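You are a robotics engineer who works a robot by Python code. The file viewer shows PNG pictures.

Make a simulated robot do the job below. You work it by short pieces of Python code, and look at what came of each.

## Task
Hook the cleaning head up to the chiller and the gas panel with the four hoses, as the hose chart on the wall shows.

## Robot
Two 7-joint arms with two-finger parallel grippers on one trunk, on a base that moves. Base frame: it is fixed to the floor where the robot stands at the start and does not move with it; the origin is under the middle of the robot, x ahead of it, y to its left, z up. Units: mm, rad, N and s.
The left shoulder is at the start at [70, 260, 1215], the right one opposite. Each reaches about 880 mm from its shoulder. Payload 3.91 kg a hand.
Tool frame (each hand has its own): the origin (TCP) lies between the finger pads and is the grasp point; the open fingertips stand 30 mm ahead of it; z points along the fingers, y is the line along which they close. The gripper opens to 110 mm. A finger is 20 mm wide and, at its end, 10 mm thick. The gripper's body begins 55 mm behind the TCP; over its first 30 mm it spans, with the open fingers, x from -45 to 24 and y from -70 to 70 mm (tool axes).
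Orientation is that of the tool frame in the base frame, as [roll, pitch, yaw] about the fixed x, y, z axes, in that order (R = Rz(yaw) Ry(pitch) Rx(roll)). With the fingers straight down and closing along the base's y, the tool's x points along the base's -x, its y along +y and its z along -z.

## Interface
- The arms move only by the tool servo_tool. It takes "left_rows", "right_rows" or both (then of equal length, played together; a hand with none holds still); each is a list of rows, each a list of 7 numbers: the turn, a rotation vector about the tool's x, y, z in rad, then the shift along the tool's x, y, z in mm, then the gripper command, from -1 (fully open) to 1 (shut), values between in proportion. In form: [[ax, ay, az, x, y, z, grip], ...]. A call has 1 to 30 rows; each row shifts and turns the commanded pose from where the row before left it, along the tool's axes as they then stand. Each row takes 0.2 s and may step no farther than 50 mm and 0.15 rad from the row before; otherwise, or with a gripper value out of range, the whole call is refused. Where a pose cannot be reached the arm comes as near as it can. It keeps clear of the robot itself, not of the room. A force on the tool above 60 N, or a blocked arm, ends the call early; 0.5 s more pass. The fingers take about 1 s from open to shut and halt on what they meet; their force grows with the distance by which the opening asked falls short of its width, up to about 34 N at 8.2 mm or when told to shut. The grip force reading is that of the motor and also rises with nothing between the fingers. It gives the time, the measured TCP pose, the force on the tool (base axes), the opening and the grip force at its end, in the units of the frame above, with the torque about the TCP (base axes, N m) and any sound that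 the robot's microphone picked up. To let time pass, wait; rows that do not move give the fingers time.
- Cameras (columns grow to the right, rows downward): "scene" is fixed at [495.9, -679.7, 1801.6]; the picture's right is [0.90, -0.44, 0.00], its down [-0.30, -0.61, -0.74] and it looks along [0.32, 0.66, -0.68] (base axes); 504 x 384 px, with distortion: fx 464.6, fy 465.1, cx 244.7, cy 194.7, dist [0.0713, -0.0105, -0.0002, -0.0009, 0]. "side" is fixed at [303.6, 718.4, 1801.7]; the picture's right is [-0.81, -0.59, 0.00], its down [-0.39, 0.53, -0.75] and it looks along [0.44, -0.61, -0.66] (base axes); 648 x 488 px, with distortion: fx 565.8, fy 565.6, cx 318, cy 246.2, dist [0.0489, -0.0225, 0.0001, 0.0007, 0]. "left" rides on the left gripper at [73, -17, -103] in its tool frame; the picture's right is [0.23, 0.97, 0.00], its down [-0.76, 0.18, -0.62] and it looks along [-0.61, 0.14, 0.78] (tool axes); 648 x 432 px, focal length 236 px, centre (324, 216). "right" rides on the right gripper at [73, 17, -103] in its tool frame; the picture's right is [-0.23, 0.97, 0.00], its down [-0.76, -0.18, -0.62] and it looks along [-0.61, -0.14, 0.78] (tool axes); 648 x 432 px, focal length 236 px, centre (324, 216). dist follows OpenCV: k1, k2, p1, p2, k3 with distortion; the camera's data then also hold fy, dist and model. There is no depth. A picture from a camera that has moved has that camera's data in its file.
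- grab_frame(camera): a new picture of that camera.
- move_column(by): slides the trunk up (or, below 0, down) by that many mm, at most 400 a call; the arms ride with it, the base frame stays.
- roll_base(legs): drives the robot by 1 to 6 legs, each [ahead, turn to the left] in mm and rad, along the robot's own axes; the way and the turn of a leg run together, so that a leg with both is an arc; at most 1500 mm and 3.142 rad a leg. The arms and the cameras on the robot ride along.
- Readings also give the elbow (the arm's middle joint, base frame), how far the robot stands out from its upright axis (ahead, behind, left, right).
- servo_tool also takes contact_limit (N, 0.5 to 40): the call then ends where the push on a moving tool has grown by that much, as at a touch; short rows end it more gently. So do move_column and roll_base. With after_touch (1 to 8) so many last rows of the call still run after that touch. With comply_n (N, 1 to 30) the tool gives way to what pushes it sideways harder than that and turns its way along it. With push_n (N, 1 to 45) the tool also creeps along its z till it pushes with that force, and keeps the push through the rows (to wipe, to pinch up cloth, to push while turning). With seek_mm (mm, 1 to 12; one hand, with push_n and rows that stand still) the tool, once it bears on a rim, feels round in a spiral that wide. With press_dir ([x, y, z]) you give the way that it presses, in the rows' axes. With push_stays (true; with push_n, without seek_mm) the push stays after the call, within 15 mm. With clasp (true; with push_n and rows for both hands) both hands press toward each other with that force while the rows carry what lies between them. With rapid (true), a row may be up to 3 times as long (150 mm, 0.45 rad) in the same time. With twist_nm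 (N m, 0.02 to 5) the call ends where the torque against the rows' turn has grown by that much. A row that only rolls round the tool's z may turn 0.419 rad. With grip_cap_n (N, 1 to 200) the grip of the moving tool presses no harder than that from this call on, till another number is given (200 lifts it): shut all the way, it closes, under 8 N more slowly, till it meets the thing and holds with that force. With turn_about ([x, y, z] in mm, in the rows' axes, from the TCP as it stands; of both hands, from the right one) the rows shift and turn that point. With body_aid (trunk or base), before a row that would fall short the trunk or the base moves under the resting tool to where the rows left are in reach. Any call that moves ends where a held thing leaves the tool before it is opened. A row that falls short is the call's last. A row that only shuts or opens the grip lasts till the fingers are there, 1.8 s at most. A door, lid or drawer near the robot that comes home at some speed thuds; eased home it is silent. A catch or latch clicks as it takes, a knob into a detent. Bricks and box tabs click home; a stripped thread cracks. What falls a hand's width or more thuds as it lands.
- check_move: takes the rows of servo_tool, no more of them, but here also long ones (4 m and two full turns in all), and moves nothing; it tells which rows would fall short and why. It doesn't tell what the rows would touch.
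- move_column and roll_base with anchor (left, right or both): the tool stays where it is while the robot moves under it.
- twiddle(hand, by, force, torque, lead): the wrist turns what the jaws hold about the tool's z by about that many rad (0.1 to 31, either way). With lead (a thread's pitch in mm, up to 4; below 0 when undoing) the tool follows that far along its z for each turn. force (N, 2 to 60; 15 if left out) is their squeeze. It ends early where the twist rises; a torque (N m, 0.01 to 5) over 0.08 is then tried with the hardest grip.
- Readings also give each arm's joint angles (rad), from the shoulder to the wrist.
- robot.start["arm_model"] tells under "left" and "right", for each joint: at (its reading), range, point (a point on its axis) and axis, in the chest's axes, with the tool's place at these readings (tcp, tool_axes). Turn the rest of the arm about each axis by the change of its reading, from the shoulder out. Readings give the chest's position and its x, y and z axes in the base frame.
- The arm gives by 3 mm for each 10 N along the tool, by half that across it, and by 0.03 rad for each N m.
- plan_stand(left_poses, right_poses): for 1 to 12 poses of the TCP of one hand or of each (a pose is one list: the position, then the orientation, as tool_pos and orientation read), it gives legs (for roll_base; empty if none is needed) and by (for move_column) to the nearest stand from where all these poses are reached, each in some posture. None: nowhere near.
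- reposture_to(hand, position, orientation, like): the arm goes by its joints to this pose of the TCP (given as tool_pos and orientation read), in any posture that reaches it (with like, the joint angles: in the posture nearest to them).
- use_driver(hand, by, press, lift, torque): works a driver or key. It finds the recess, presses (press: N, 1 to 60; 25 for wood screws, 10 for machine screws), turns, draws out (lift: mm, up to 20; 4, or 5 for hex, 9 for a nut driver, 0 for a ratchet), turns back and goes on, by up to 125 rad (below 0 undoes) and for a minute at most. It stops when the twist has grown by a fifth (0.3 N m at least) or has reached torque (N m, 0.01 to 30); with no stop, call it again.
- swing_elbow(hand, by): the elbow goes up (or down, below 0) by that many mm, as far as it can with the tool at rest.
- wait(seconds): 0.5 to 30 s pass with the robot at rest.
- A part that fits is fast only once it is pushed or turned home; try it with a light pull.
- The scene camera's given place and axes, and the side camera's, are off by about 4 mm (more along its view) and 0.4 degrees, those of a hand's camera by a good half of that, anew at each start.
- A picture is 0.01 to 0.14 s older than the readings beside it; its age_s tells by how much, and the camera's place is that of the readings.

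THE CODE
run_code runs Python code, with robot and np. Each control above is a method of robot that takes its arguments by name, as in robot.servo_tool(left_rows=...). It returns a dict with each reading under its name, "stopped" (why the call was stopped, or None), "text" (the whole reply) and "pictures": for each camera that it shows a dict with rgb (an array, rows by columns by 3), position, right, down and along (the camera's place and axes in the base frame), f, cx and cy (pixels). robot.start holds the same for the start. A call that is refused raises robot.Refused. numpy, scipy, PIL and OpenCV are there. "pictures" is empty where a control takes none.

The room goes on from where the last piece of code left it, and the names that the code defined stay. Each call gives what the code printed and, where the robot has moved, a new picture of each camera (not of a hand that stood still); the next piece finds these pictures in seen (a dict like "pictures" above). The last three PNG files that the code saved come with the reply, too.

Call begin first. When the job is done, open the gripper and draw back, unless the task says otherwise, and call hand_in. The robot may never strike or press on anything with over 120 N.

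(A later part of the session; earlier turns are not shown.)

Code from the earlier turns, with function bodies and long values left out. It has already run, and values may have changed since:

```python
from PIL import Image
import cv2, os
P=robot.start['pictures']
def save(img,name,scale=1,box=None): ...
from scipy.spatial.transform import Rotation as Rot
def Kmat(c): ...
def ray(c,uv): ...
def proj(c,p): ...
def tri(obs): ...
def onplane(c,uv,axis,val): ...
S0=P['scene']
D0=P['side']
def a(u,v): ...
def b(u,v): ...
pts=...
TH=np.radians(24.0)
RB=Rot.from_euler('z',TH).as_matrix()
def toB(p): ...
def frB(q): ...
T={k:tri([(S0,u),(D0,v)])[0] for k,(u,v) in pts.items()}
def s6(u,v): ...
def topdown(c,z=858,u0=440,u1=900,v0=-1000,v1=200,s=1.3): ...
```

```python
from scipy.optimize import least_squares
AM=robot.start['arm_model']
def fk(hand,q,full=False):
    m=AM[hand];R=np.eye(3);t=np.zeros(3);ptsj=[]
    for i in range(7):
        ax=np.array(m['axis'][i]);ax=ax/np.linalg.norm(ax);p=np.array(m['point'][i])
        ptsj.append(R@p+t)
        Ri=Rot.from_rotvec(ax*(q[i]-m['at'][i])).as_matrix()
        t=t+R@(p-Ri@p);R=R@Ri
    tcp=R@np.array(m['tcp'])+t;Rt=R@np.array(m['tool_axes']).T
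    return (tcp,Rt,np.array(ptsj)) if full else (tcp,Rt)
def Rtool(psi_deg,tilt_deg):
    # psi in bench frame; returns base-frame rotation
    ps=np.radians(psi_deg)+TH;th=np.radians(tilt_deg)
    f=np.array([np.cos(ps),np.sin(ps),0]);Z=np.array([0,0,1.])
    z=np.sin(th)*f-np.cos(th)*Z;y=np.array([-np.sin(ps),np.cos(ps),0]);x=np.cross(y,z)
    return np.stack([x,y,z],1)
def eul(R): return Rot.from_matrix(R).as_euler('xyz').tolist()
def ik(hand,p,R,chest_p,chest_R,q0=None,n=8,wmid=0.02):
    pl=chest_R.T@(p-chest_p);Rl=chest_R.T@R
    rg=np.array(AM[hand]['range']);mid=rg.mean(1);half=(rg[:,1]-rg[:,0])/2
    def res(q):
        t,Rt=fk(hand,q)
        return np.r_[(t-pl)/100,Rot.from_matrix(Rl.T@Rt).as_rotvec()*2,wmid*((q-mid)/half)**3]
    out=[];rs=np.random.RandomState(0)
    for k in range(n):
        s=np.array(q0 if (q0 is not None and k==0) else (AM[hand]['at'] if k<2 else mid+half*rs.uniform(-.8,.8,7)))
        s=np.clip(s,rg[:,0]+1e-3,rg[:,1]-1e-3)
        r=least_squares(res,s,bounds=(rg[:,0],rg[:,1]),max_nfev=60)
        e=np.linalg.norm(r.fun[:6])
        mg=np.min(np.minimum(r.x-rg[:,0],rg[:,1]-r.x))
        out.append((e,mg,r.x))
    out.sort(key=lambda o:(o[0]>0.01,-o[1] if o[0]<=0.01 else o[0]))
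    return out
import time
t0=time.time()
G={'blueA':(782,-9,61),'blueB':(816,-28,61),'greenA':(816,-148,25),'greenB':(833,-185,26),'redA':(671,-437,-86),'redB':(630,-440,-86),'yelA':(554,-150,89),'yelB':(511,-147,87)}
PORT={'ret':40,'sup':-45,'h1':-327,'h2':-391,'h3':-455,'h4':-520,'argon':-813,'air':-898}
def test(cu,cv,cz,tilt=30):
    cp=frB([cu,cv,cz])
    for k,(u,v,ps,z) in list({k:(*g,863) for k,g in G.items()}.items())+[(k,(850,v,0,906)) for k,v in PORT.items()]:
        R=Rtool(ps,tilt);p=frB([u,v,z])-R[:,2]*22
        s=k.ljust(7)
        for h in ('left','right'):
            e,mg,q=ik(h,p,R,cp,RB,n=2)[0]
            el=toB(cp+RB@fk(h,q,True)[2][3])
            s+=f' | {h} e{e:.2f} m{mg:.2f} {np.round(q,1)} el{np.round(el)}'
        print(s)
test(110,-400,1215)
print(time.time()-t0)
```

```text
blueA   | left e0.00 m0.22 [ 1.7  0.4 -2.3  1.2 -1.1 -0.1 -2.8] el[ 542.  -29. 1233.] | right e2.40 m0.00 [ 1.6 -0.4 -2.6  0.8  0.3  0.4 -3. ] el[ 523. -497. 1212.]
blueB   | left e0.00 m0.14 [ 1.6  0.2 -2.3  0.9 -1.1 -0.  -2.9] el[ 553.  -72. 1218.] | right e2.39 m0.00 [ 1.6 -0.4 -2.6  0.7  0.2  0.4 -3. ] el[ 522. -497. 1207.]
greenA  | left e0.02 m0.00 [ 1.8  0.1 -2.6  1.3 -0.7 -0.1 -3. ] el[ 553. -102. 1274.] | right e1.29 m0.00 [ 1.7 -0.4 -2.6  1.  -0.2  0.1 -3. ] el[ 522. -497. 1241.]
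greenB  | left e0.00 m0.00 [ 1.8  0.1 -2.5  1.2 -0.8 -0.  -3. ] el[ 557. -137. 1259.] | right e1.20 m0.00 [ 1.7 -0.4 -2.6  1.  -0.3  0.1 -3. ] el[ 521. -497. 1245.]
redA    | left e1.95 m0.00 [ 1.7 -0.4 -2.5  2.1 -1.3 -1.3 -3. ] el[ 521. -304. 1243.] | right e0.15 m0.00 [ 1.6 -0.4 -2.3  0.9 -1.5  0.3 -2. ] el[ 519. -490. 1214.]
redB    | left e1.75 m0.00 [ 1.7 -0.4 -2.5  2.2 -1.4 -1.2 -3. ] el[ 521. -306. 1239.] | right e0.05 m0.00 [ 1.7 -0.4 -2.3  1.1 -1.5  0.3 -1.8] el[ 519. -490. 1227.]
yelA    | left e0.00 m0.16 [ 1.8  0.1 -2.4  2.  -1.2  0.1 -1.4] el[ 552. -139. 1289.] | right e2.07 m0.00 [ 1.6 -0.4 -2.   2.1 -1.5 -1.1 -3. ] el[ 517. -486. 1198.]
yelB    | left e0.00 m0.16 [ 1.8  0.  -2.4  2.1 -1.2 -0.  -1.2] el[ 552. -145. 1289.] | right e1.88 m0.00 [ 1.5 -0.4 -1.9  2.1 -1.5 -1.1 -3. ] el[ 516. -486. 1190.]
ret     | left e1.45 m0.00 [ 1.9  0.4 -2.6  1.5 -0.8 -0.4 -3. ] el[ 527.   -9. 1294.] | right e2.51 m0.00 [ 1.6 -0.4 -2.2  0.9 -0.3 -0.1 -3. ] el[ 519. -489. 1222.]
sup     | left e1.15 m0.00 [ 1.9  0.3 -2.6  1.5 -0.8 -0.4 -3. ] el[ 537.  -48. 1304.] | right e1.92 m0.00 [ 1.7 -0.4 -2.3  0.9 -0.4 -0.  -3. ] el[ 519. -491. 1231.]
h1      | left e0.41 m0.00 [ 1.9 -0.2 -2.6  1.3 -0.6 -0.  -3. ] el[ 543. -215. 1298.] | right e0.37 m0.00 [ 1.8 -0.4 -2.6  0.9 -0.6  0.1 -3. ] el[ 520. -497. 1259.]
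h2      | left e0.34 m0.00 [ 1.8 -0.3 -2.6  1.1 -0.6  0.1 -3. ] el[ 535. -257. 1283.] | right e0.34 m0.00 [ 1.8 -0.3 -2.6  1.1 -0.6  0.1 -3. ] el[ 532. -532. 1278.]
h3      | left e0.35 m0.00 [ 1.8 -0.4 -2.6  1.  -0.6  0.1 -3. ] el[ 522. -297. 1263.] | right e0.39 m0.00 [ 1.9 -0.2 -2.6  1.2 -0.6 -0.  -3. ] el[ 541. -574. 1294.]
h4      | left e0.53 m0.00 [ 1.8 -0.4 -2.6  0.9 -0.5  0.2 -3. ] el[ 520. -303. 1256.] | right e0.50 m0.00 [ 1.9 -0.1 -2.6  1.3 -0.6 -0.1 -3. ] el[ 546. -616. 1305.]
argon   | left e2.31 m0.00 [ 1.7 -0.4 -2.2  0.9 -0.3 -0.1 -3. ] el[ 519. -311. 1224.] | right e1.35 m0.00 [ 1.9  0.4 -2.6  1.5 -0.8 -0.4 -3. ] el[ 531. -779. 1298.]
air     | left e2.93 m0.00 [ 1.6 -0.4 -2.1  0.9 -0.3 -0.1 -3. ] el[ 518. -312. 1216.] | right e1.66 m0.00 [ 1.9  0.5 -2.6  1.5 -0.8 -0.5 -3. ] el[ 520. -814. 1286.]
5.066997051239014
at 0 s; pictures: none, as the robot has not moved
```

```python
def Rtool2(psi,tilt,flip=False):
    R=Rtool(psi,tilt)
    return R@np.diag([-1,-1,1.]) if flip else R
def sols(h,u,v,z,ps,tilt,flip,cu,cv,cz,n=14):
    cp=frB([cu,cv,cz]);R=Rtool2(ps,tilt,flip);p=frB([u,v,z])-R[:,2]*22
    o=ik(h,p,R,cp,RB,n=n);res=[]
    for e,mg,q in o:
        if e<0.01 and all(np.abs(q-r[1]).max()>0.5 for r in res): res.append((mg,q,toB(cp+RB@fk(h,q,True)[2][3])))
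    return res
t0=time.time()
for flip in (False,True):
  for tilt in (30,45):
    for cz in (1215,1380):
      for k in ('h1','ret'):
        for mg,q,el in sols('left',850,PORT[k],906,0,tilt,flip,110,-400,cz):
            print(flip,tilt,cz,k,round(mg,2),np.round(q,2),np.round(el))
print(time.time()-t0)
```

```text
False 30 1215 h1 0.35 [ 1.07 -0.01 -0.55  0.95 -1.11 -1.28  1.58] [ 524. -162. 1057.]
False 30 1215 ret 0.55 [ 0.87  0.25  0.39  1.08 -0.82 -1.46  0.36] [ 476.  -36. 1001.]
False 30 1215 ret 0.49 [ 0.88  0.09  0.33  1.14  0.55 -1.5  -0.89] [ 489.  -96. 1000.]
False 30 1215 ret 0.47 [ 1.42  0.74 -1.47  1.02 -1.   -0.22  1.76] [ 478.   91. 1173.]
False 30 1380 h1 0.38 [ 0.95 -0.02 -0.89  0.67 -0.53 -0.9   1.28] [ 499. -171. 1177.]
False 30 1380 ret 0.68 [ 0.75  0.28  0.19  0.74 -0.4  -0.98  0.09] [ 449.  -31. 1136.]
False 30 1380 ret 0.6 [ 0.84  0.43 -0.24  0.63 -0.67 -0.74  0.61] [ 458.   10. 1170.]
False 30 1380 ret 0.55 [ 1.04  0.54 -1.07  0.59 -0.74 -0.29  1.25] [ 480.   30. 1222.]
False 30 1380 ret 0.4 [ 0.98 -0.    0.98  0.67  0.59 -0.85 -1.4 ] [ 505. -116. 1185.]
False 45 1215 h1 0.53 [ 0.95  0.13 -0.8   1.3  -0.7  -1.25  1.46] [ 499. -112. 1012.]
False 45 1215 h1 0.37 [ 0.74 -0.03 -0.61  1.36  0.22 -1.33  0.39] [ 453. -170.  954.]
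False 45 1215 ret 0.67 [ 1.05  0.85 -0.98  1.29 -0.79 -0.51  1.54] [ 423.  126. 1096.]
False 45 1215 ret 0.6 [ 0.7   0.31  0.31  1.28 -0.87 -1.15  0.52] [432. -16. 960.]
False 45 1215 ret 0.44 [ 0.73  0.04  0.59  1.37 -0.26 -1.33 -0.33] [ 451. -109.  951.]
False 45 1215 ret 0.22 [ 1.06 -0.18  0.97  1.28  0.88 -1.14 -1.77] [ 517. -184. 1046.]
False 45 1380 h1 0.5 [ 0.86  0.1  -1.16  0.94 -0.17 -0.88  1.29] [ 476. -131. 1143.]
False 45 1380 h1 0.38 [ 0.68 -0.02 -0.76  0.95  0.14 -0.88  0.65] [ 436. -170. 1101.]
False 45 1380 ret 0.9 [ 0.84  0.67 -1.03  0.93 -0.4  -0.33  1.26] [ 423.   75. 1183.]
False 45 1380 ret 0.88 [ 0.64  0.5  -0.33  0.91 -0.48 -0.53  0.7 ] [ 404.   33. 1127.]
False 45 1380 ret 0.63 [ 0.59  0.23  0.3   0.93 -0.39 -0.77  0.02] [ 407.  -45. 1091.]
False 45 1380 ret 0.31 [ 0.8  -0.09  1.05  0.96  0.1  -0.89 -1.13] [ 464. -149. 1128.]
True 30 1215 h1 0.37 [ 1.52  0.06 -1.69  0.96 -1.1  -0.37 -0.73] [ 559. -147. 1192.]
True 30 1215 h1 0.36 [ 1.02 -0.04 -0.45  0.99 -1.02 -1.36 -1.71] [ 516. -168. 1041.]
True 30 1215 h1 0.1 [ 0.89 -0.3  -0.35  1.02  0.95 -1.4   2.63] [ 477. -262. 1012.]
True 30 1215 ret 0.51 [ 1.46  0.74 -1.57  1.03 -0.96 -0.17 -1.33] [ 479.   91. 1183.]
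True 30 1215 ret 0.46 [ 0.96  0.06  0.37  1.06  0.89 -1.44  1.9 ] [ 505. -108. 1022.]
True 30 1215 ret 0.34 [ 1.58 -0.07  1.85  1.01  1.04 -0.27  0.63] [ 559. -135. 1210.]
True 30 1215 ret 0.23 [ 1.03  0.56 -0.32  0.91 -1.24 -0.9  -1.95] [ 475.   51. 1073.]
True 30 1380 h1 0.39 [ 1.03 -0.01 -1.09  0.62 -0.64 -0.78 -1.63] [ 511. -173. 1198.]
True 30 1380 h1 0.0 [ 0.81 -0.4   0.1   0.63  0.61 -0.81  2.68] [ 456. -283. 1162.]
True 30 1380 ret 0.59 [ 1.13  0.55 -1.41  0.62 -0.69 -0.13 -1.63] [ 487.   33. 1240.]
True 30 1380 ret 0.41 [ 1.14  0.01  1.44  0.59  0.74 -0.55  1.28] [ 525. -104. 1227.]
True 30 1380 ret 0.4 [ 0.96 -0.    0.93  0.68  0.57 -0.87  1.8 ] [ 501. -116. 1180.]
True 45 1215 h1 0.57 [ 1.08  0.17 -0.99  1.26 -0.88 -1.13 -1.34] [ 520. -101. 1050.]
True 45 1215 h1 0.12 [ 0.7  -0.28 -0.37  1.27  0.84 -1.17  2.7 ] [ 434. -257.  959.]
True 45 1215 ret 0.75 [ 1.18  0.88 -1.24  1.31 -0.72 -0.44 -1.48] [ 427.  133. 1124.]
True 45 1215 ret 0.56 [ 0.87  0.74 -0.54  1.27 -0.9  -0.67 -1.83] [ 419.  102. 1046.]
True 45 1215 ret 0.28 [ 0.89 -0.12  0.73  1.33  0.6  -1.28  1.83] [ 489. -166.  996.]
True 45 1215 ret 0.24 [ 1.52 -0.17  1.83  1.27  0.9  -0.66  0.59] [ 557. -173. 1189.]
True 45 1380 h1 0.52 [ 0.97  0.12 -1.38  0.93 -0.31 -0.83 -1.53] [ 497. -126. 1171.]
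True 45 1380 h1 0.03 [ 0.6  -0.37 -0.03  0.9   0.47 -0.65  2.81] [ 403. -277. 1106.]
True 45 1380 ret 0.91 [ 0.94  0.7  -1.3   0.94 -0.34 -0.28 -1.69] [ 434.   81. 1205.]
True 45 1380 ret 0.33 [ 0.77 -0.07  0.96  0.97  0.04 -0.9   2.15] [ 455. -141. 1119.]
True 45 1380 ret 0.27 [ 1.02 -0.13  1.48  0.94  0.35 -0.79  1.4 ] [ 504. -160. 1184.]
26.384544849395752
at 0 s; pictures: none, as the robot has not moved
```

```python
QN={'left':np.array([0.8,0.5,-0.8,1.1,-0.4,-0.6,1.0]),'right':np.array([0.8,0.5,-0.8,1.1,-0.4,-0.6,1.0])}
def test(cu,cv,cz,tilt=35):
    cp=frB([cu,cv,cz])
    for k,(u,v,ps,z) in list({k:(*g,863) for k,g in G.items()}.items())+[(k,(850,v,0,906)) for k,v in PORT.items()]:
        R=Rtool(ps,tilt);p=frB([u,v,z])-R[:,2]*22
        s=k.ljust(7)
        for h in ('left','right'):
            e,mg,q=ik(h,p,R,cp,RB,q0=QN[h],n=1,wmid=0.05)[0]
            el=toB(cp+RB@fk(h,q,True)[2][3])
            s+=f' | {h} e{e:.2f} m{mg:.2f} {np.round(q,1)} el{np.round(el)}'
        print(s)
test(130,-400,1350)
```

```text
blueA   | left e0.00 m0.59 [ 0.6  0.3 -0.6  1.1  0.6 -1.4  0.9] el[ 429.  -58. 1059.] | right e1.38 m0.00 [ 1.  -0.4 -1.5  0.6 -0.3 -0.3  1. ] el[ 478. -484. 1161.]
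blueB   | left e0.00 m0.60 [ 0.7  0.2 -0.6  0.9  0.5 -1.3  1. ] el[ 460.  -84. 1079.] | right e1.42 m0.00 [ 1.  -0.4 -1.5  0.5 -0.3 -0.2  1. ] el[ 484. -484. 1170.]
greenA  | left e0.00 m0.72 [ 0.7  0.3 -0.8  1.2 -0.4 -1.2  1.4] el[ 445.  -42. 1077.] | right e0.68 m0.00 [ 0.9 -0.4 -1.2  0.5 -0.3 -0.6  1.1] el[ 475. -485. 1156.]
greenB  | left e0.00 m0.64 [ 0.7  0.2 -0.8  1.1 -0.3 -1.2  1.5] el[ 468.  -75. 1089.] | right e0.54 m0.00 [ 0.9 -0.4 -1.1  0.4 -0.3 -0.6  1. ] el[ 480. -487. 1161.]
redA    | left e0.00 m0.61 [ 1.   0.2 -1.5  1.2 -0.8 -0.1  0.8] el[ 525.  -90. 1161.] | right e0.00 m0.11 [ 0.7 -0.3 -1.1  0.8  0.4 -1.9  2. ] el[ 451. -530. 1097.]
redB    | left e0.00 m0.64 [ 1.   0.3 -1.5  1.4 -0.8 -0.2  0.9] el[ 513.  -71. 1148.] | right e0.05 m0.00 [ 0.6 -0.2 -1.   1.   0.1 -2.   2.3] el[ 431. -561. 1066.]
yelA    | left e0.33 m0.00 [ 0.3  0.4 -0.8  1.8  0.  -2.   2.2] el[ 326.  -26. 1011.] | right e0.00 m0.16 [ 0.9 -0.2 -1.4  1.  -0.8 -0.4  0.9] el[ 483. -541. 1127.]
yelB    | left e0.37 m0.00 [ 0.2  0.4 -0.9  1.9  0.  -2.   2.3] el[ 295.    0. 1010.] | right e0.00 m0.19 [ 0.8 -0.2 -1.4  1.2 -0.8 -0.5  0.9] el[ 466. -550. 1102.]
ret     | left e0.00 m0.71 [ 0.9  0.7 -0.8  1.  -0.8 -0.5  1.2] el[ 448.   78. 1164.] | right e2.26 m0.00 [ 1.  -0.4 -1.4  0.7 -0.2 -0.6  1.7] el[ 484. -484. 1170.]
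sup     | left e0.00 m0.70 [ 0.7  0.5 -0.5  1.1 -0.8 -0.8  1.2] el[ 447.   32. 1118.] | right e1.64 m0.00 [ 1.  -0.4 -1.4  0.7 -0.2 -0.7  1.6] el[ 484. -484. 1171.]
h1      | left e0.00 m0.50 [ 0.9  0.1 -1.   1.  -0.6 -1.   1.5] el[ 508. -128. 1128.] | right e0.00 m0.09 [ 1.  -0.3 -1.   0.5 -0.2 -0.9  1.2] el[ 501. -519. 1167.]
h2      | left e0.00 m0.35 [ 0.9 -0.  -1.   0.9 -0.5 -1.   1.5] el[ 515. -184. 1143.] | right e0.00 m0.31 [ 1.  -0.1 -1.   0.8 -0.5 -1.   1.4] el[ 515. -597. 1147.]
h3      | left e0.00 m0.16 [ 1.  -0.2 -1.   0.6 -0.3 -1.   1.3] el[ 507. -255. 1160.] | right e0.00 m0.46 [ 0.9  0.1 -1.   1.  -0.6 -1.   1.5] el[ 511. -657. 1132.]
h4      | left e0.16 m0.00 [ 1.  -0.4 -1.   0.4 -0.2 -0.9  1.2] el[ 493. -312. 1181.] | right e0.00 m0.59 [ 0.9  0.2 -0.9  1.1 -0.6 -1.   1.4] el[ 498. -708. 1120.]
argon   | left e2.06 m0.00 [ 1.  -0.4 -1.4  0.7 -0.2 -0.6  1.7] el[ 484. -316. 1170.] | right e0.00 m0.70 [ 0.8  0.6 -0.7  1.  -0.8 -0.6  1.2] el[ 448. -868. 1152.]
air     | left e2.70 m0.00 [ 1.  -0.4 -1.5  0.8 -0.2 -0.6  1.7] el[ 484. -316. 1170.] | right e0.00 m0.72 [ 0.9  0.7 -0.8  0.8 -0.7 -0.4  1.2] el[ 452. -890. 1182.]
at 0 s; pictures: none, as the robot has not moved
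```

```python
ST={}
def upd(r):
    global ST
    for k,v in r.items():
        if k not in('pictures',): ST[k]=v
    return r
upd(robot.start)
x,y,hd=ST['robot x, y, heading']
tg=frB([125,-400,0]);d=tg[:2]-[x,y];ang=np.arctan2(d[1],d[0])
r=upd(robot.roll_base(legs=[[0,float(ang-hd)],[float(np.linalg.norm(d)),0],[0,float(TH-ang)]]))
print(r['text'])
print(toB([*ST['robot x, y, heading'][:2],0]))
```

```text
t: 8.3
left_tool_pos: [544.8, -28.6, 1239.7]
left_orientation: [-3.138, 0.001, -2.706]
left_force: [-0.3, 1.3, 0.4]
left_torque: [-0.03, 0.0, 0.01]
left_width: 109.6
left_grip_force: 0.1
left_joint angles: [2.491, 0.424, -1.672, 2.147, -1.304, 0.852, -2.911]
left_elbow: [376.2, 160.9, 1497.0]
right_tool_pos: [592.8, -279.2, 1217.4]
right_orientation: [-3.141, -0.002, -2.704]
right_force: [0.2, 0.9, 0.2]
right_torque: [-0.01, -0.02, -0.03]
right_width: 109.8
right_grip_force: 0.0
right_joint angles: [2.244, 0.314, -1.21, 2.325, -1.459, 0.841, -2.529]
right_elbow: [744.2, -477.8, 1453.2]
trunk travel left (down, up): [-725.0, 215.0]
robot x, y, heading: [280.2, -310.6, 0.44]
stands out: [435.0, 284.0, 451.0, 426.0]
chest position: [278.4, -309.6, 1215.4]
chest axes: [[0.9065, 0.4221, -0.0001], [-0.4221, 0.9065, -0.0003], [0.0, 0.0003, 1.0]]
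[ 129.643 -397.715    0.   ]
at 8 s; pictures: scene, right, left, side
```

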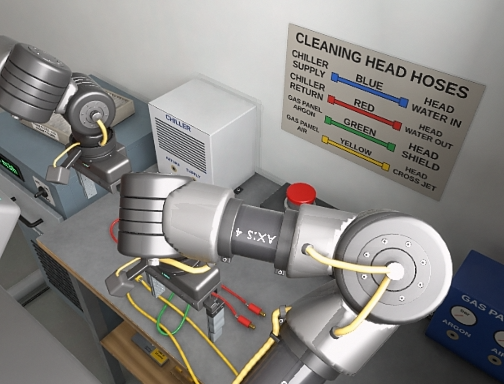

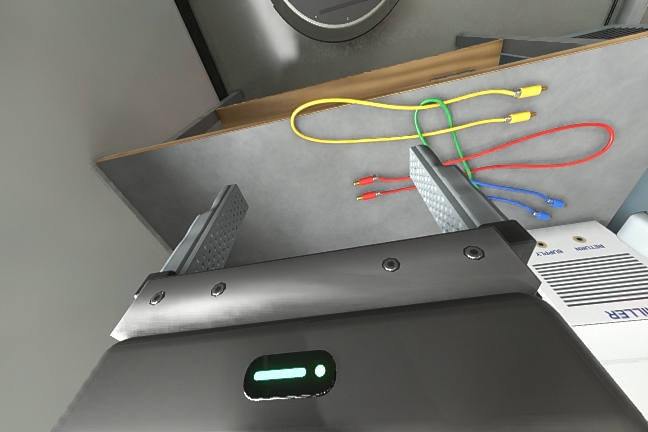

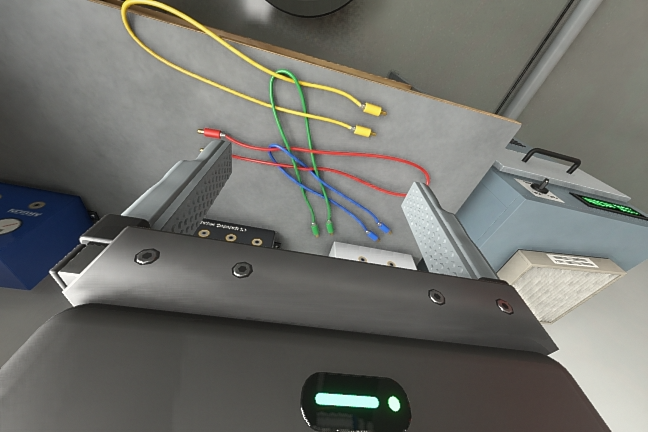

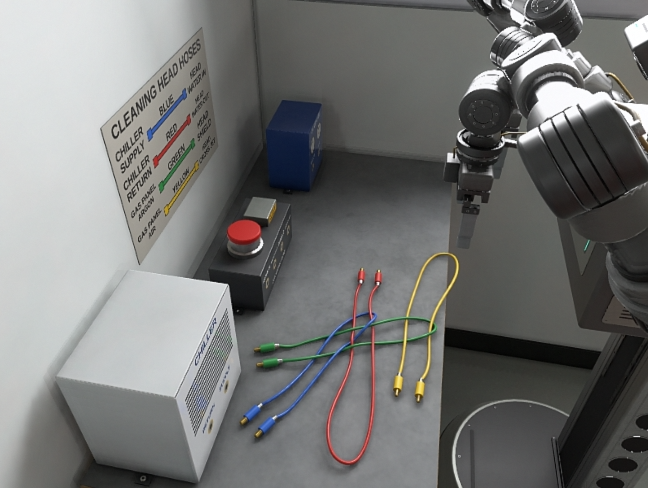

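```python
r=upd(robot.move_column(by=135))
def chest(): return np.array(ST['chest position']),np.array(ST['chest axes']).T
cp,cR=chest();print(toB(cp),cR)
TG={'left':([680,-150,1130],0,45),'right':([680,-660,1130],0,45)}
QT={}
for h,(p,ps,t) in TG.items():
    e,mg,q=ik(h,frB(p),Rtool(ps,t),cp,cR,q0=QN[h],n=1,wmid=0.05)[0];QT[h]=q
    print(h,e,mg,q)
    q0=np.array(ST[h+'_joint angles'])
    for s in np.linspace(0,1,9):
        tcp,Rt,J=fk(h,q0+(q-q0)*s,True)
        print(round(s,2),np.round(toB(cp+cR@tcp)),'el',np.round(toB(cp+cR@J[3])),'wr',np.round(toB(cp+cR@J[5])))
```

```text
[ 128.557 -397.45  1348.5  ] [[ 0.907 -0.422  0.001]
 [ 0.422  0.907  0.   ]
 [-0.001 -0.     1.   ]]
left 0.0440765867222277 4.440892098500626e-16 [ 1.686  0.698 -1.775  2.214 -1.308 -0.785  3.002]
0.0 [ 486. -251. 1374.] el [ 410.   -5. 1632.] wr [ 486. -250. 1564.]
0.12 [ 527. -247. 1343.] el [ 435.    8. 1605.] wr [ 509. -237. 1532.]
0.25 [ 564. -241. 1312.] el [ 456.   20. 1575.] wr [ 528. -223. 1498.]
0.38 [ 597. -232. 1281.] el [ 473.   32. 1544.] wr [ 543. -210. 1461.]
0.5 [ 626. -221. 1249.] el [ 486.   44. 1511.] wr [ 554. -197. 1423.]
0.62 [ 649. -206. 1217.] el [ 495.   56. 1478.] wr [ 559. -183. 1383.]
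0.75 [ 666. -189. 1186.] el [ 500.   67. 1444.] wr [ 560. -171. 1343.]
0.88 [ 677. -170. 1157.] el [ 501.   78. 1410.] wr [ 556. -158. 1303.]
1.0 [ 682. -149. 1129.] el [ 498.   89. 1377.] wr [ 548. -145. 1264.]
right 0.024422963578549485 4.440892098500626e-16 [ 1.798  0.758 -1.945  2.255 -1.196 -0.787  3.002]
0.0 [ 428. -497. 1352.] el [ 485. -741. 1588.] wr [ 429. -497. 1542.]
0.12 [ 472. -493. 1329.] el [ 496. -760. 1566.] wr [ 459. -511. 1517.]
0.25 [ 516. -495. 1304.] el [ 504. -780. 1544.] wr [ 486. -527. 1488.]
0.38 [ 557. -505. 1277.] el [ 510. -799. 1521.] wr [ 509. -546. 1456.]
0.5 [ 595. -522. 1249.] el [ 513. -818. 1497.] wr [ 528. -566. 1421.]
0.62 [ 628. -547. 1219.] el [ 513. -837. 1473.] wr [ 542. -588. 1384.]
0.75 [ 654. -579. 1189.] el [ 510. -855. 1449.] wr [ 550. -612. 1345.]
0.88 [ 672. -618. 1159.] el [ 505. -873. 1426.] wr [ 551. -637. 1304.]
1.0 [ 681. -661. 1130.] el [ 496. -891. 1404.] wr [ 547. -663. 1264.]
at 10 s; pictures: scene, right, left, side
```

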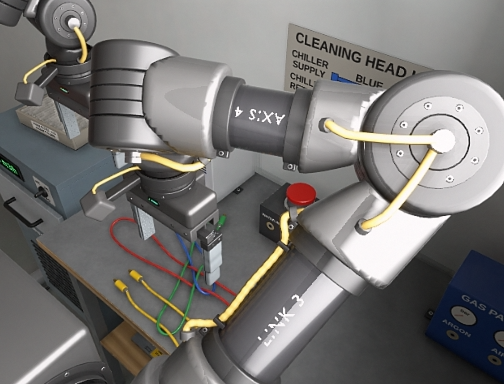

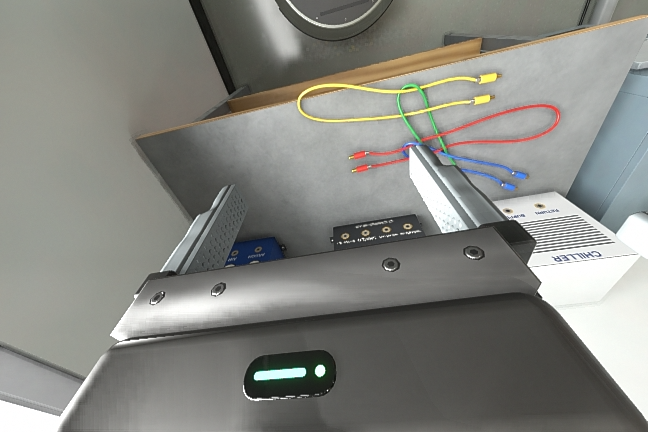

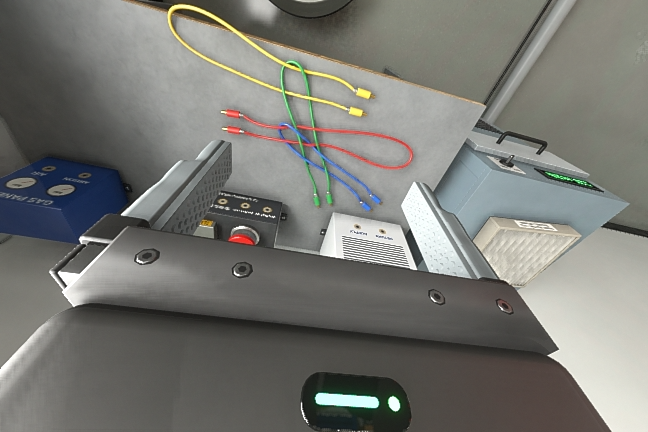

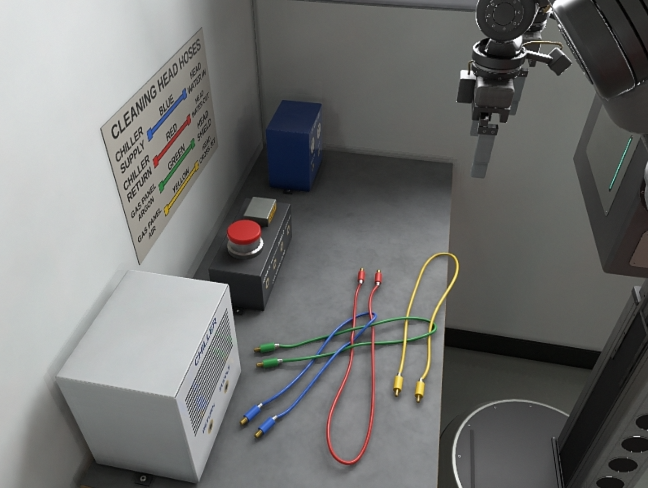

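```python
for p,t in [([740,-150,1060],55),([760,-150,1080],60),([740,-150,1020],45),([760,-150,1100],70)]:
    for e,mg,q in ik('left',frB(p),Rtool(0,t),cp,cR,q0=QN['left'],n=6,wmid=0.05)[:3]:
        print(p,t,round(e,3),round(mg,2),q,np.round(toB(cp+cR@fk('left',q,True)[2][3])))
def preview(h,q):
    q0=np.array(ST[h+'_joint angles']);cp,cR=chest()
    for s in np.linspace(0,1,9):
        tcp,Rt,J=fk(h,q0+(q-q0)*s,True)
        print(round(s,2),np.round(toB(cp+cR@tcp)),'el',np.round(toB(cp+cR@J[3])),'wr',np.round(toB(cp+cR@J[5])))
```

```text
[740, -150, 1060] 55 0.001 0.54 [ 0.56   0.563 -0.562  1.973 -0.72  -1.235  1.434] [ 388.   55. 1084.]
[740, -150, 1060] 55 0.001 0.54 [ 0.486  0.489 -0.445  1.976 -0.667 -1.257  1.261] [ 375.   33. 1060.]
[740, -150, 1060] 55 0.001 0.54 [ 0.486  0.489 -0.445  1.976 -0.667 -1.257  1.261] [ 375.   33. 1060.]
[760, -150, 1080] 60 0.0 0.56 [ 0.648  0.642 -0.757  1.957 -0.391 -1.188  1.301] [ 399.   77. 1110.]
[760, -150, 1080] 60 0.0 0.56 [ 0.6    0.607 -0.687  1.958 -0.369 -1.195  1.214] [ 392.   67. 1096.]
[760, -150, 1080] 60 0.0 0.56 [ 0.6    0.607 -0.687  1.958 -0.369 -1.195  1.214] [ 392.   67. 1096.]
[740, -150, 1020] 45 0.001 0.53 [ 0.366  0.133 -0.037  1.869 -0.736 -1.396  0.805] [ 356.  -85. 1009.]
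[740, -150, 1020] 45 0.002 0.45 [ 0.986  0.689 -1.142  1.845 -1.019 -1.024  2.146] [ 456.   87. 1188.]
[740, -150, 1020] 45 0.002 0.45 [ 0.986  0.689 -1.142  1.845 -1.019 -1.024  2.146] [ 456.   87. 1188.]
[760, -150, 1100] 70 0.0 0.52 [ 0.591  0.645 -0.908  1.991  0.354 -1.095  0.723] [ 383.   75. 1096.]
[760, -150, 1100] 70 0.0 0.52 [ 0.487  0.553 -0.732  1.992  0.321 -1.081  0.581] [ 367.   48. 1065.]
[760, -150, 1100] 70 0.0 0.52 [ 0.47   0.534 -0.701  1.992  0.315 -1.079  0.555] [ 364.   42. 1060.]
at 10 s; pictures: none, as the robot has not moved
```

```python
TG={'left':([740,-200,1080],0,62),'right':([740,-600,1080],0,62)}
for h,(p,ps,t) in TG.items():
    e,mg,q=ik(h,frB(p),Rtool(ps,t),cp,cR,q0=[0.6,0.5,-0.7,1.95,-0.4,-1.2,1.2],n=1,wmid=0.05)[0];QT[h]=q
    print(h,e,mg,q);preview(h,q)
```

```text
left 0.0003955566223251705 0.5061194870140384 [ 0.526  0.448 -0.855  2.007  0.531 -1.272  0.408]
0.0 [ 486. -251. 1374.] el [ 410.   -5. 1632.] wr [ 486. -250. 1564.]
0.12 [ 514. -334. 1336.] el [ 470.   -3. 1572.] wr [ 514. -273. 1516.]
0.25 [ 528. -415. 1329.] el [ 515.   -1. 1500.] wr [ 534. -290. 1473.]
0.38 [ 551. -470. 1349.] el [ 541.    1. 1420.] wr [ 550. -299. 1432.]
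0.5 [ 599. -485. 1375.] el [ 547.    3. 1336.] wr [ 564. -299. 1392.]
0.62 [ 668. -453. 1374.] el [ 533.    4. 1253.] wr [ 577. -288. 1349.]
0.75 [ 735. -382. 1322.] el [ 500.    6. 1175.] wr [ 586. -267. 1298.]
0.88 [ 768. -291. 1217.] el [ 450.    8. 1108.] wr [ 587. -237. 1237.]
1.0 [ 740. -200. 1080.] el [ 385.   10. 1055.] wr [ 572. -200. 1169.]
right 0.00044074946256746365 0.47409498681634865 [ 0.485  0.475 -0.809  2.039  0.558 -1.275  0.373]
0.0 [ 428. -497. 1352.] el [ 485. -741. 1588.] wr [ 429. -497. 1542.]
0.12 [ 433. -415. 1336.] el [ 528. -748. 1521.] wr [ 457. -487. 1510.]
0.25 [ 441. -345. 1354.] el [ 556. -756. 1447.] wr [ 483. -482. 1479.]
0.38 [ 477. -304. 1393.] el [ 566. -764. 1369.] wr [ 510. -483. 1447.]
0.5 [ 547. -303. 1424.] el [ 560. -772. 1291.] wr [ 536. -492. 1410.]
0.62 [ 640. -343. 1415.] el [ 537. -780. 1217.] wr [ 561. -508. 1365.]
0.75 [ 725. -418. 1347.] el [ 499. -789. 1151.] wr [ 578. -533. 1308.]
0.88 [ 766. -510. 1227.] el [ 447. -798. 1095.] wr [ 584. -564. 1242.]
1.0 [ 740. -600. 1080.] el [ 386. -807. 1052.] wr [ 572. -600. 1169.]
at 10 s; pictures: none, as the robot has not moved
```

```python
GR={'left':-1.0,'right':-1.0}
def pose(h): return np.array(ST[h+'_tool_pos'],float),Rot.from_euler('xyz',ST[h+'_orientation']).as_matrix()
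def rows_to(p0,R0,p1,R1,g,step=30,astep=0.1,nmin=1):
    rv=Rot.from_matrix(R0.T@R1).as_rotvec()
    n=int(max(nmin,np.ceil(np.linalg.norm(p1-p0)/step),np.ceil(np.linalg.norm(rv)/astep)))
    rows=[];R=R0.copy()
    for i in range(n):
        rows.append([*(rv/n),*(R.T@((p1-p0)/n)),g]);R=R@Rot.from_rotvec(rv/n).as_matrix()
    return [[float(x) for x in r] for r in rows]
def brief(h,r=None):
    p,R=pose(h);Rb=RB.T@R
    tilt=np.degrees(np.arccos(-Rb[2,2]));psi=np.degrees(np.arctan2(-Rb[0,1],Rb[1,1]))
    print(f"{h} t={ST['t']} B={np.round(toB(p),1)} psi={psi:.1f} tilt={tilt:.1f} roll={np.degrees(np.arcsin(Rb[2,1])):.1f} F={np.round(toB(ST[h+'_force']),1)} w={ST[h+'_width']} gf={ST[h+'_grip_force']} q={np.round(ST[h+'_joint angles'],2)} el={np.round(toB(ST[h+'_elbow']))} stop={ST['stopped']}")
KNOWN=('t:','left_','right_','trunk travel','robot x','stands out','chest ')
def extra(r):
    ex=[l for l in r['text'].split('\n') if l.strip() and not l.startswith(KNOWN)]
    if ex: print('  >>',' | '.join(ex))
def servo(h,rows,**kw):
    for i in range(0,len(rows),30):
        r=upd(robot.servo_tool(**{h+'_rows':rows[i:i+30]},**kw));extra(r)
        if r['stopped']: break
    return r
def go(h,pB,R=None,step=30,astep=0.1,quiet=False,**kw):
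    p0,R0=pose(h)
    if R is None: R=R0
    r=servo(h,rows_to(p0,R0,frB(pB),R,GR[h],step,astep),**kw)
    if not quiet: brief(h)
    return r
def chk(h,pB,R):
    p0,R0=pose(h);r=robot.check_move(**{h+'_rows':rows_to(p0,R0,frB(pB),R,GR[h],50,0.15)[:30]});print(r['text'])
go('right',[500,-640,1330]);go('left',[540,-130,1330])
h='left';p,ps,t=TG[h];preview(h,QT[h])
try:
    r=upd(robot.reposture_to(hand=h,position=frB(p).tolist(),orientation=eul(Rtool(ps,t)),like=QT[h].tolist()));extra(r);brief(h)
except robot.Refused as e: print('refused',e)
```

```text
>> right hand out of reach, approached as far as the arm can: row 6 (row 6: joint 5, 7 at its end (1 is at the shoulder); short by 23.0 mm and 0.0 rad) | right joints allow a turn about the tool's z of: [5.934, 0.0]
right t=12.5 B=[ 487.3 -619.7 1332.1] psi=1.0 tilt=0.1 roll=0.0 F=[-0.1 -0.5  0. ] w=109.8 gf=0.1 q=[ 2.37  0.67 -1.61  2.33 -1.45  0.77 -3.01] el=[ 428. -859. 1577.] stop=None
  >> left hand out of reach, approached as far as the arm can: row 3 (row 3: joint 3, 7 at its end (1 is at the shoulder); short by 17.0 mm and 0.0 rad) | left joints allow a turn about the tool's z of: [0.0, -5.934]
left t=14.0 B=[ 512.8 -191.9 1354.1] psi=1.0 tilt=0.2 roll=-0.2 F=[-0.4 -0.5  0.6] w=109.6 gf=0.0 q=[ 2.92  0.27 -2.55  2.18 -0.54  0.85 -3.01] el=[ 302.  -47. 1704.] stop=None
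0.0 [ 513. -192. 1354.] el [ 300.  -48. 1704.] wr [ 513. -192. 1544.]
0.12 [ 537. -298. 1297.] el [ 395.  -43. 1658.] wr [ 538. -247. 1480.]
0.25 [ 532. -404. 1274.] el [ 473.  -37. 1588.] wr [ 544. -291. 1427.]
0.38 [ 531. -486. 1295.] el [ 527.  -31. 1500.] wr [ 542. -321. 1388.]
0.5 [ 561. -520. 1337.] el [ 553.  -24. 1401.] wr [ 545. -333. 1360.]
0.62 [ 628. -498. 1358.] el [ 550.  -16. 1299.] wr [ 555. -325. 1332.]
0.75 [ 709. -425. 1323.] el [ 519.   -8. 1203.] wr [ 569. -299. 1294.]
0.88 [ 758. -317. 1224.] el [ 462.    1. 1120.] wr [ 579. -256. 1240.]
1.0 [ 740. -199. 1082.] el [ 385.   11. 1057.] wr [ 572. -199. 1171.]
left t=19.2 B=[ 739.  -200.3 1081.2] psi=-0.1 tilt=61.8 roll=-0.1 F=[-0.6  0.5  0.8] w=109.6 gf=0.0 q=[ 0.6   0.53 -0.96  2.01  0.4  -1.29  0.65] el=[ 398.   35. 1081.] stop=None
at 19 s; pictures: scene, right, left, side
```

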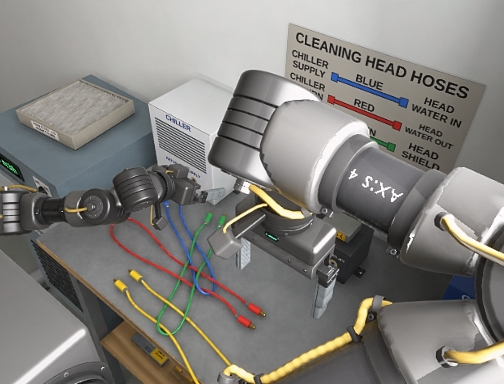

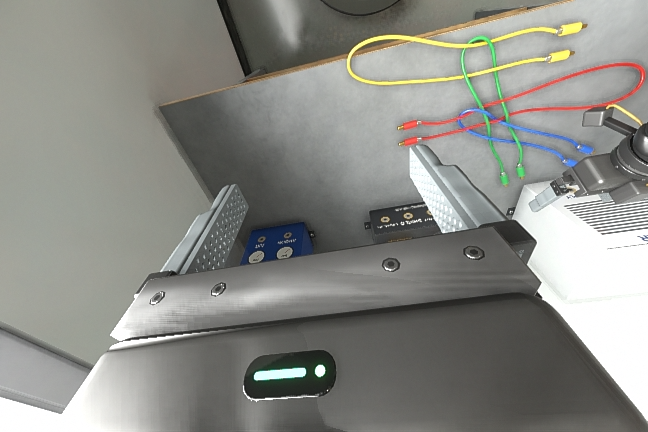

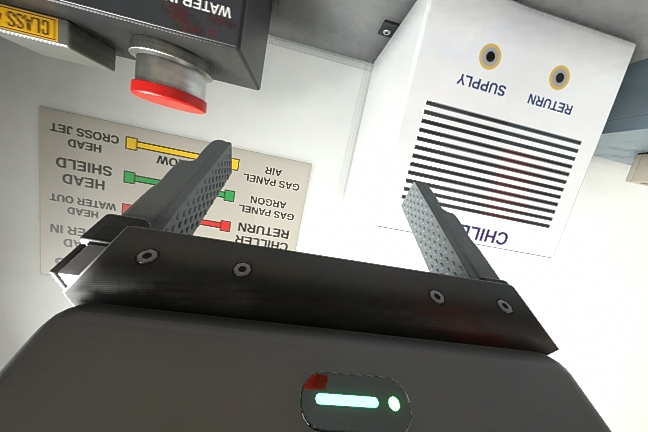

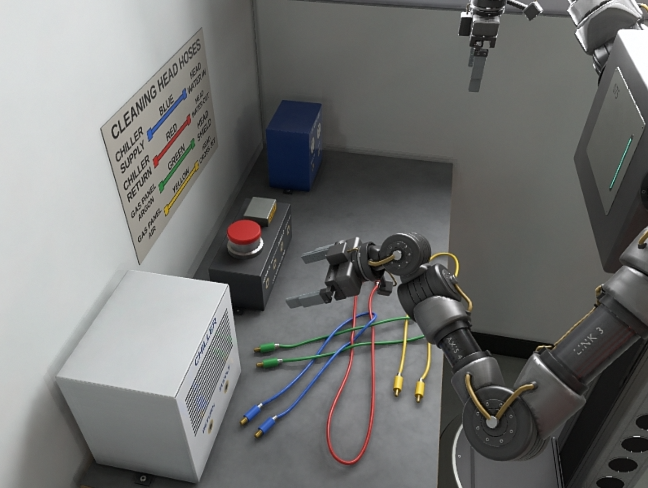

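```python
VIEWS=[('L0',seen['left'])]
h='right';p,ps,t=TG[h];preview(h,QT[h])
try:
    r=upd(robot.reposture_to(hand=h,position=frB(p).tolist(),orientation=eul(Rtool(ps,t)),like=QT[h].tolist()));extra(r);brief(h)
except robot.Refused as e: print('refused',e)
```

```text
0.0 [ 488. -620. 1333.] el [ 427. -862. 1577.] wr [ 488. -620. 1523.]
0.12 [ 517. -527. 1301.] el [ 476. -853. 1524.] wr [ 513. -587. 1481.]
0.25 [ 533. -438. 1298.] el [ 512. -845. 1461.] wr [ 530. -560. 1443.]
0.38 [ 555. -372. 1321.] el [ 533. -837. 1389.] wr [ 543. -541. 1408.]
0.5 [ 600. -348. 1350.] el [ 537. -830. 1314.] wr [ 556. -531. 1374.]
0.62 [ 664. -370. 1356.] el [ 524. -823. 1239.] wr [ 568. -533. 1336.]
0.75 [ 730. -431. 1313.] el [ 493. -817. 1168.] wr [ 579. -545. 1292.]
0.88 [ 764. -515. 1215.] el [ 446. -811. 1105.] wr [ 582. -568. 1236.]
1.0 [ 740. -599. 1082.] el [ 385. -806. 1054.] wr [ 572. -599. 1171.]
right t=23.6 B=[ 738.5 -599.7 1080.1] psi=0.1 tilt=61.9 roll=0.0 F=[-0.9 -0.5 -0.1] w=109.8 gf=0.1 q=[ 0.49  0.49 -0.81  2.04  0.52 -1.27  0.43] el=[ 387. -810. 1058.] stop=None
at 24 s; pictures: scene, right, side
```

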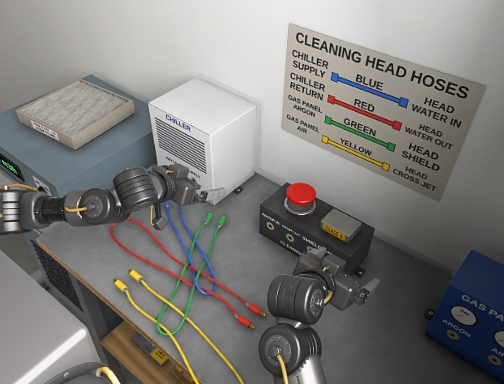

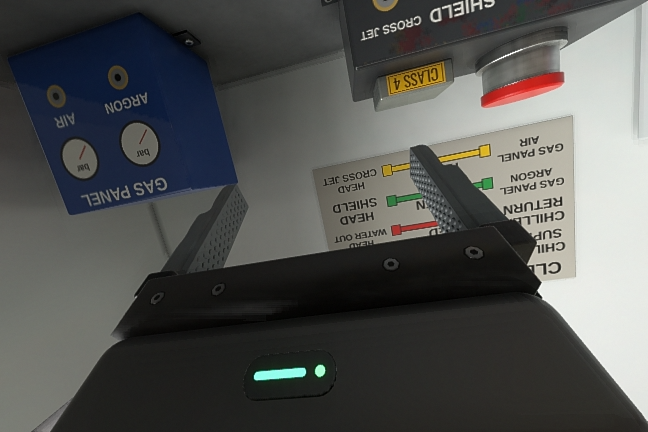

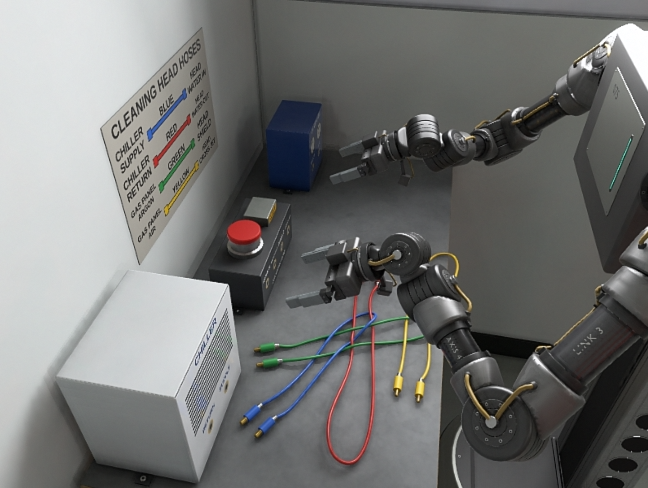

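```python
V={}
def snap(h,name=None):
    r=robot.grab_frame(camera=h);c=r['pictures'][h]
    if h in('left','right'):
        c['tp'],c['tR']=pose(h);c['hand']=h
    if name: V[name]=c
    return c
def up(c,box=None,scale=2):
    im=Image.fromarray(c['rgb'])
    if box: im=im.crop(box)
    return im.resize((int(im.width*scale),int(im.height*scale)),Image.LANCZOS)
go('right',[770,-800,980],Rtool(0,42));snap('right','Rg1')
go('left',[770,-330,980],Rtool(0,42));snap('left','Lh1')
up(V['Lh1'],None,2.2).rotate(180).save('a.png');up(V['Rg1'],None,2.2).rotate(180).save('b.png')
print({k:v for k,v in V['Lh1'].items() if k!='rgb'})
```

```text
>> right joints allow a turn about the tool's z of: [6.109, -4.712]
right t=25.8 B=[ 770.7 -800.7  981.6] psi=0.2 tilt=42.2 roll=0.2 F=[-0.3  0.5  0.1] w=109.8 gf=0.1 q=[ 0.42  0.21  0.43  1.57 -0.97 -1.2   0.59] el=[ 381. -747. 1027.] stop=None
  >> left joints allow a turn about the tool's z of: [6.109, -1.571]
left t=27.7 B=[ 774.6 -328.9  979.4] psi=-0.0 tilt=42.1 roll=0.1 F=[0.4 0.2 0.2] w=109.6 gf=0.0 q=[ 0.6   0.08 -0.81  1.52  0.19 -1.36  0.61] el=[ 425. -125. 1048.] stop=None
{'position': array([ 734.5,  -50. , 1005. ]), 'right': array([-0.549,  0.822, -0.151]), 'down': array([0.065, 0.222, 0.973]), 'along': array([ 0.833,  0.524, -0.175]), 'f': 236.2, 'cx': 324.0, 'cy': 216.0, 'age_s': 0.033, 'tp': array([841.4,  14.6, 979.4]), 'tR': array([[-0.679, -0.407,  0.612],
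       [-0.301,  0.914,  0.273],
       [-0.67 ,  0.001, -0.743]]), 'hand': 'left'}
at 28 s; pictures: scene, right, left, side, a.png, b.png
```

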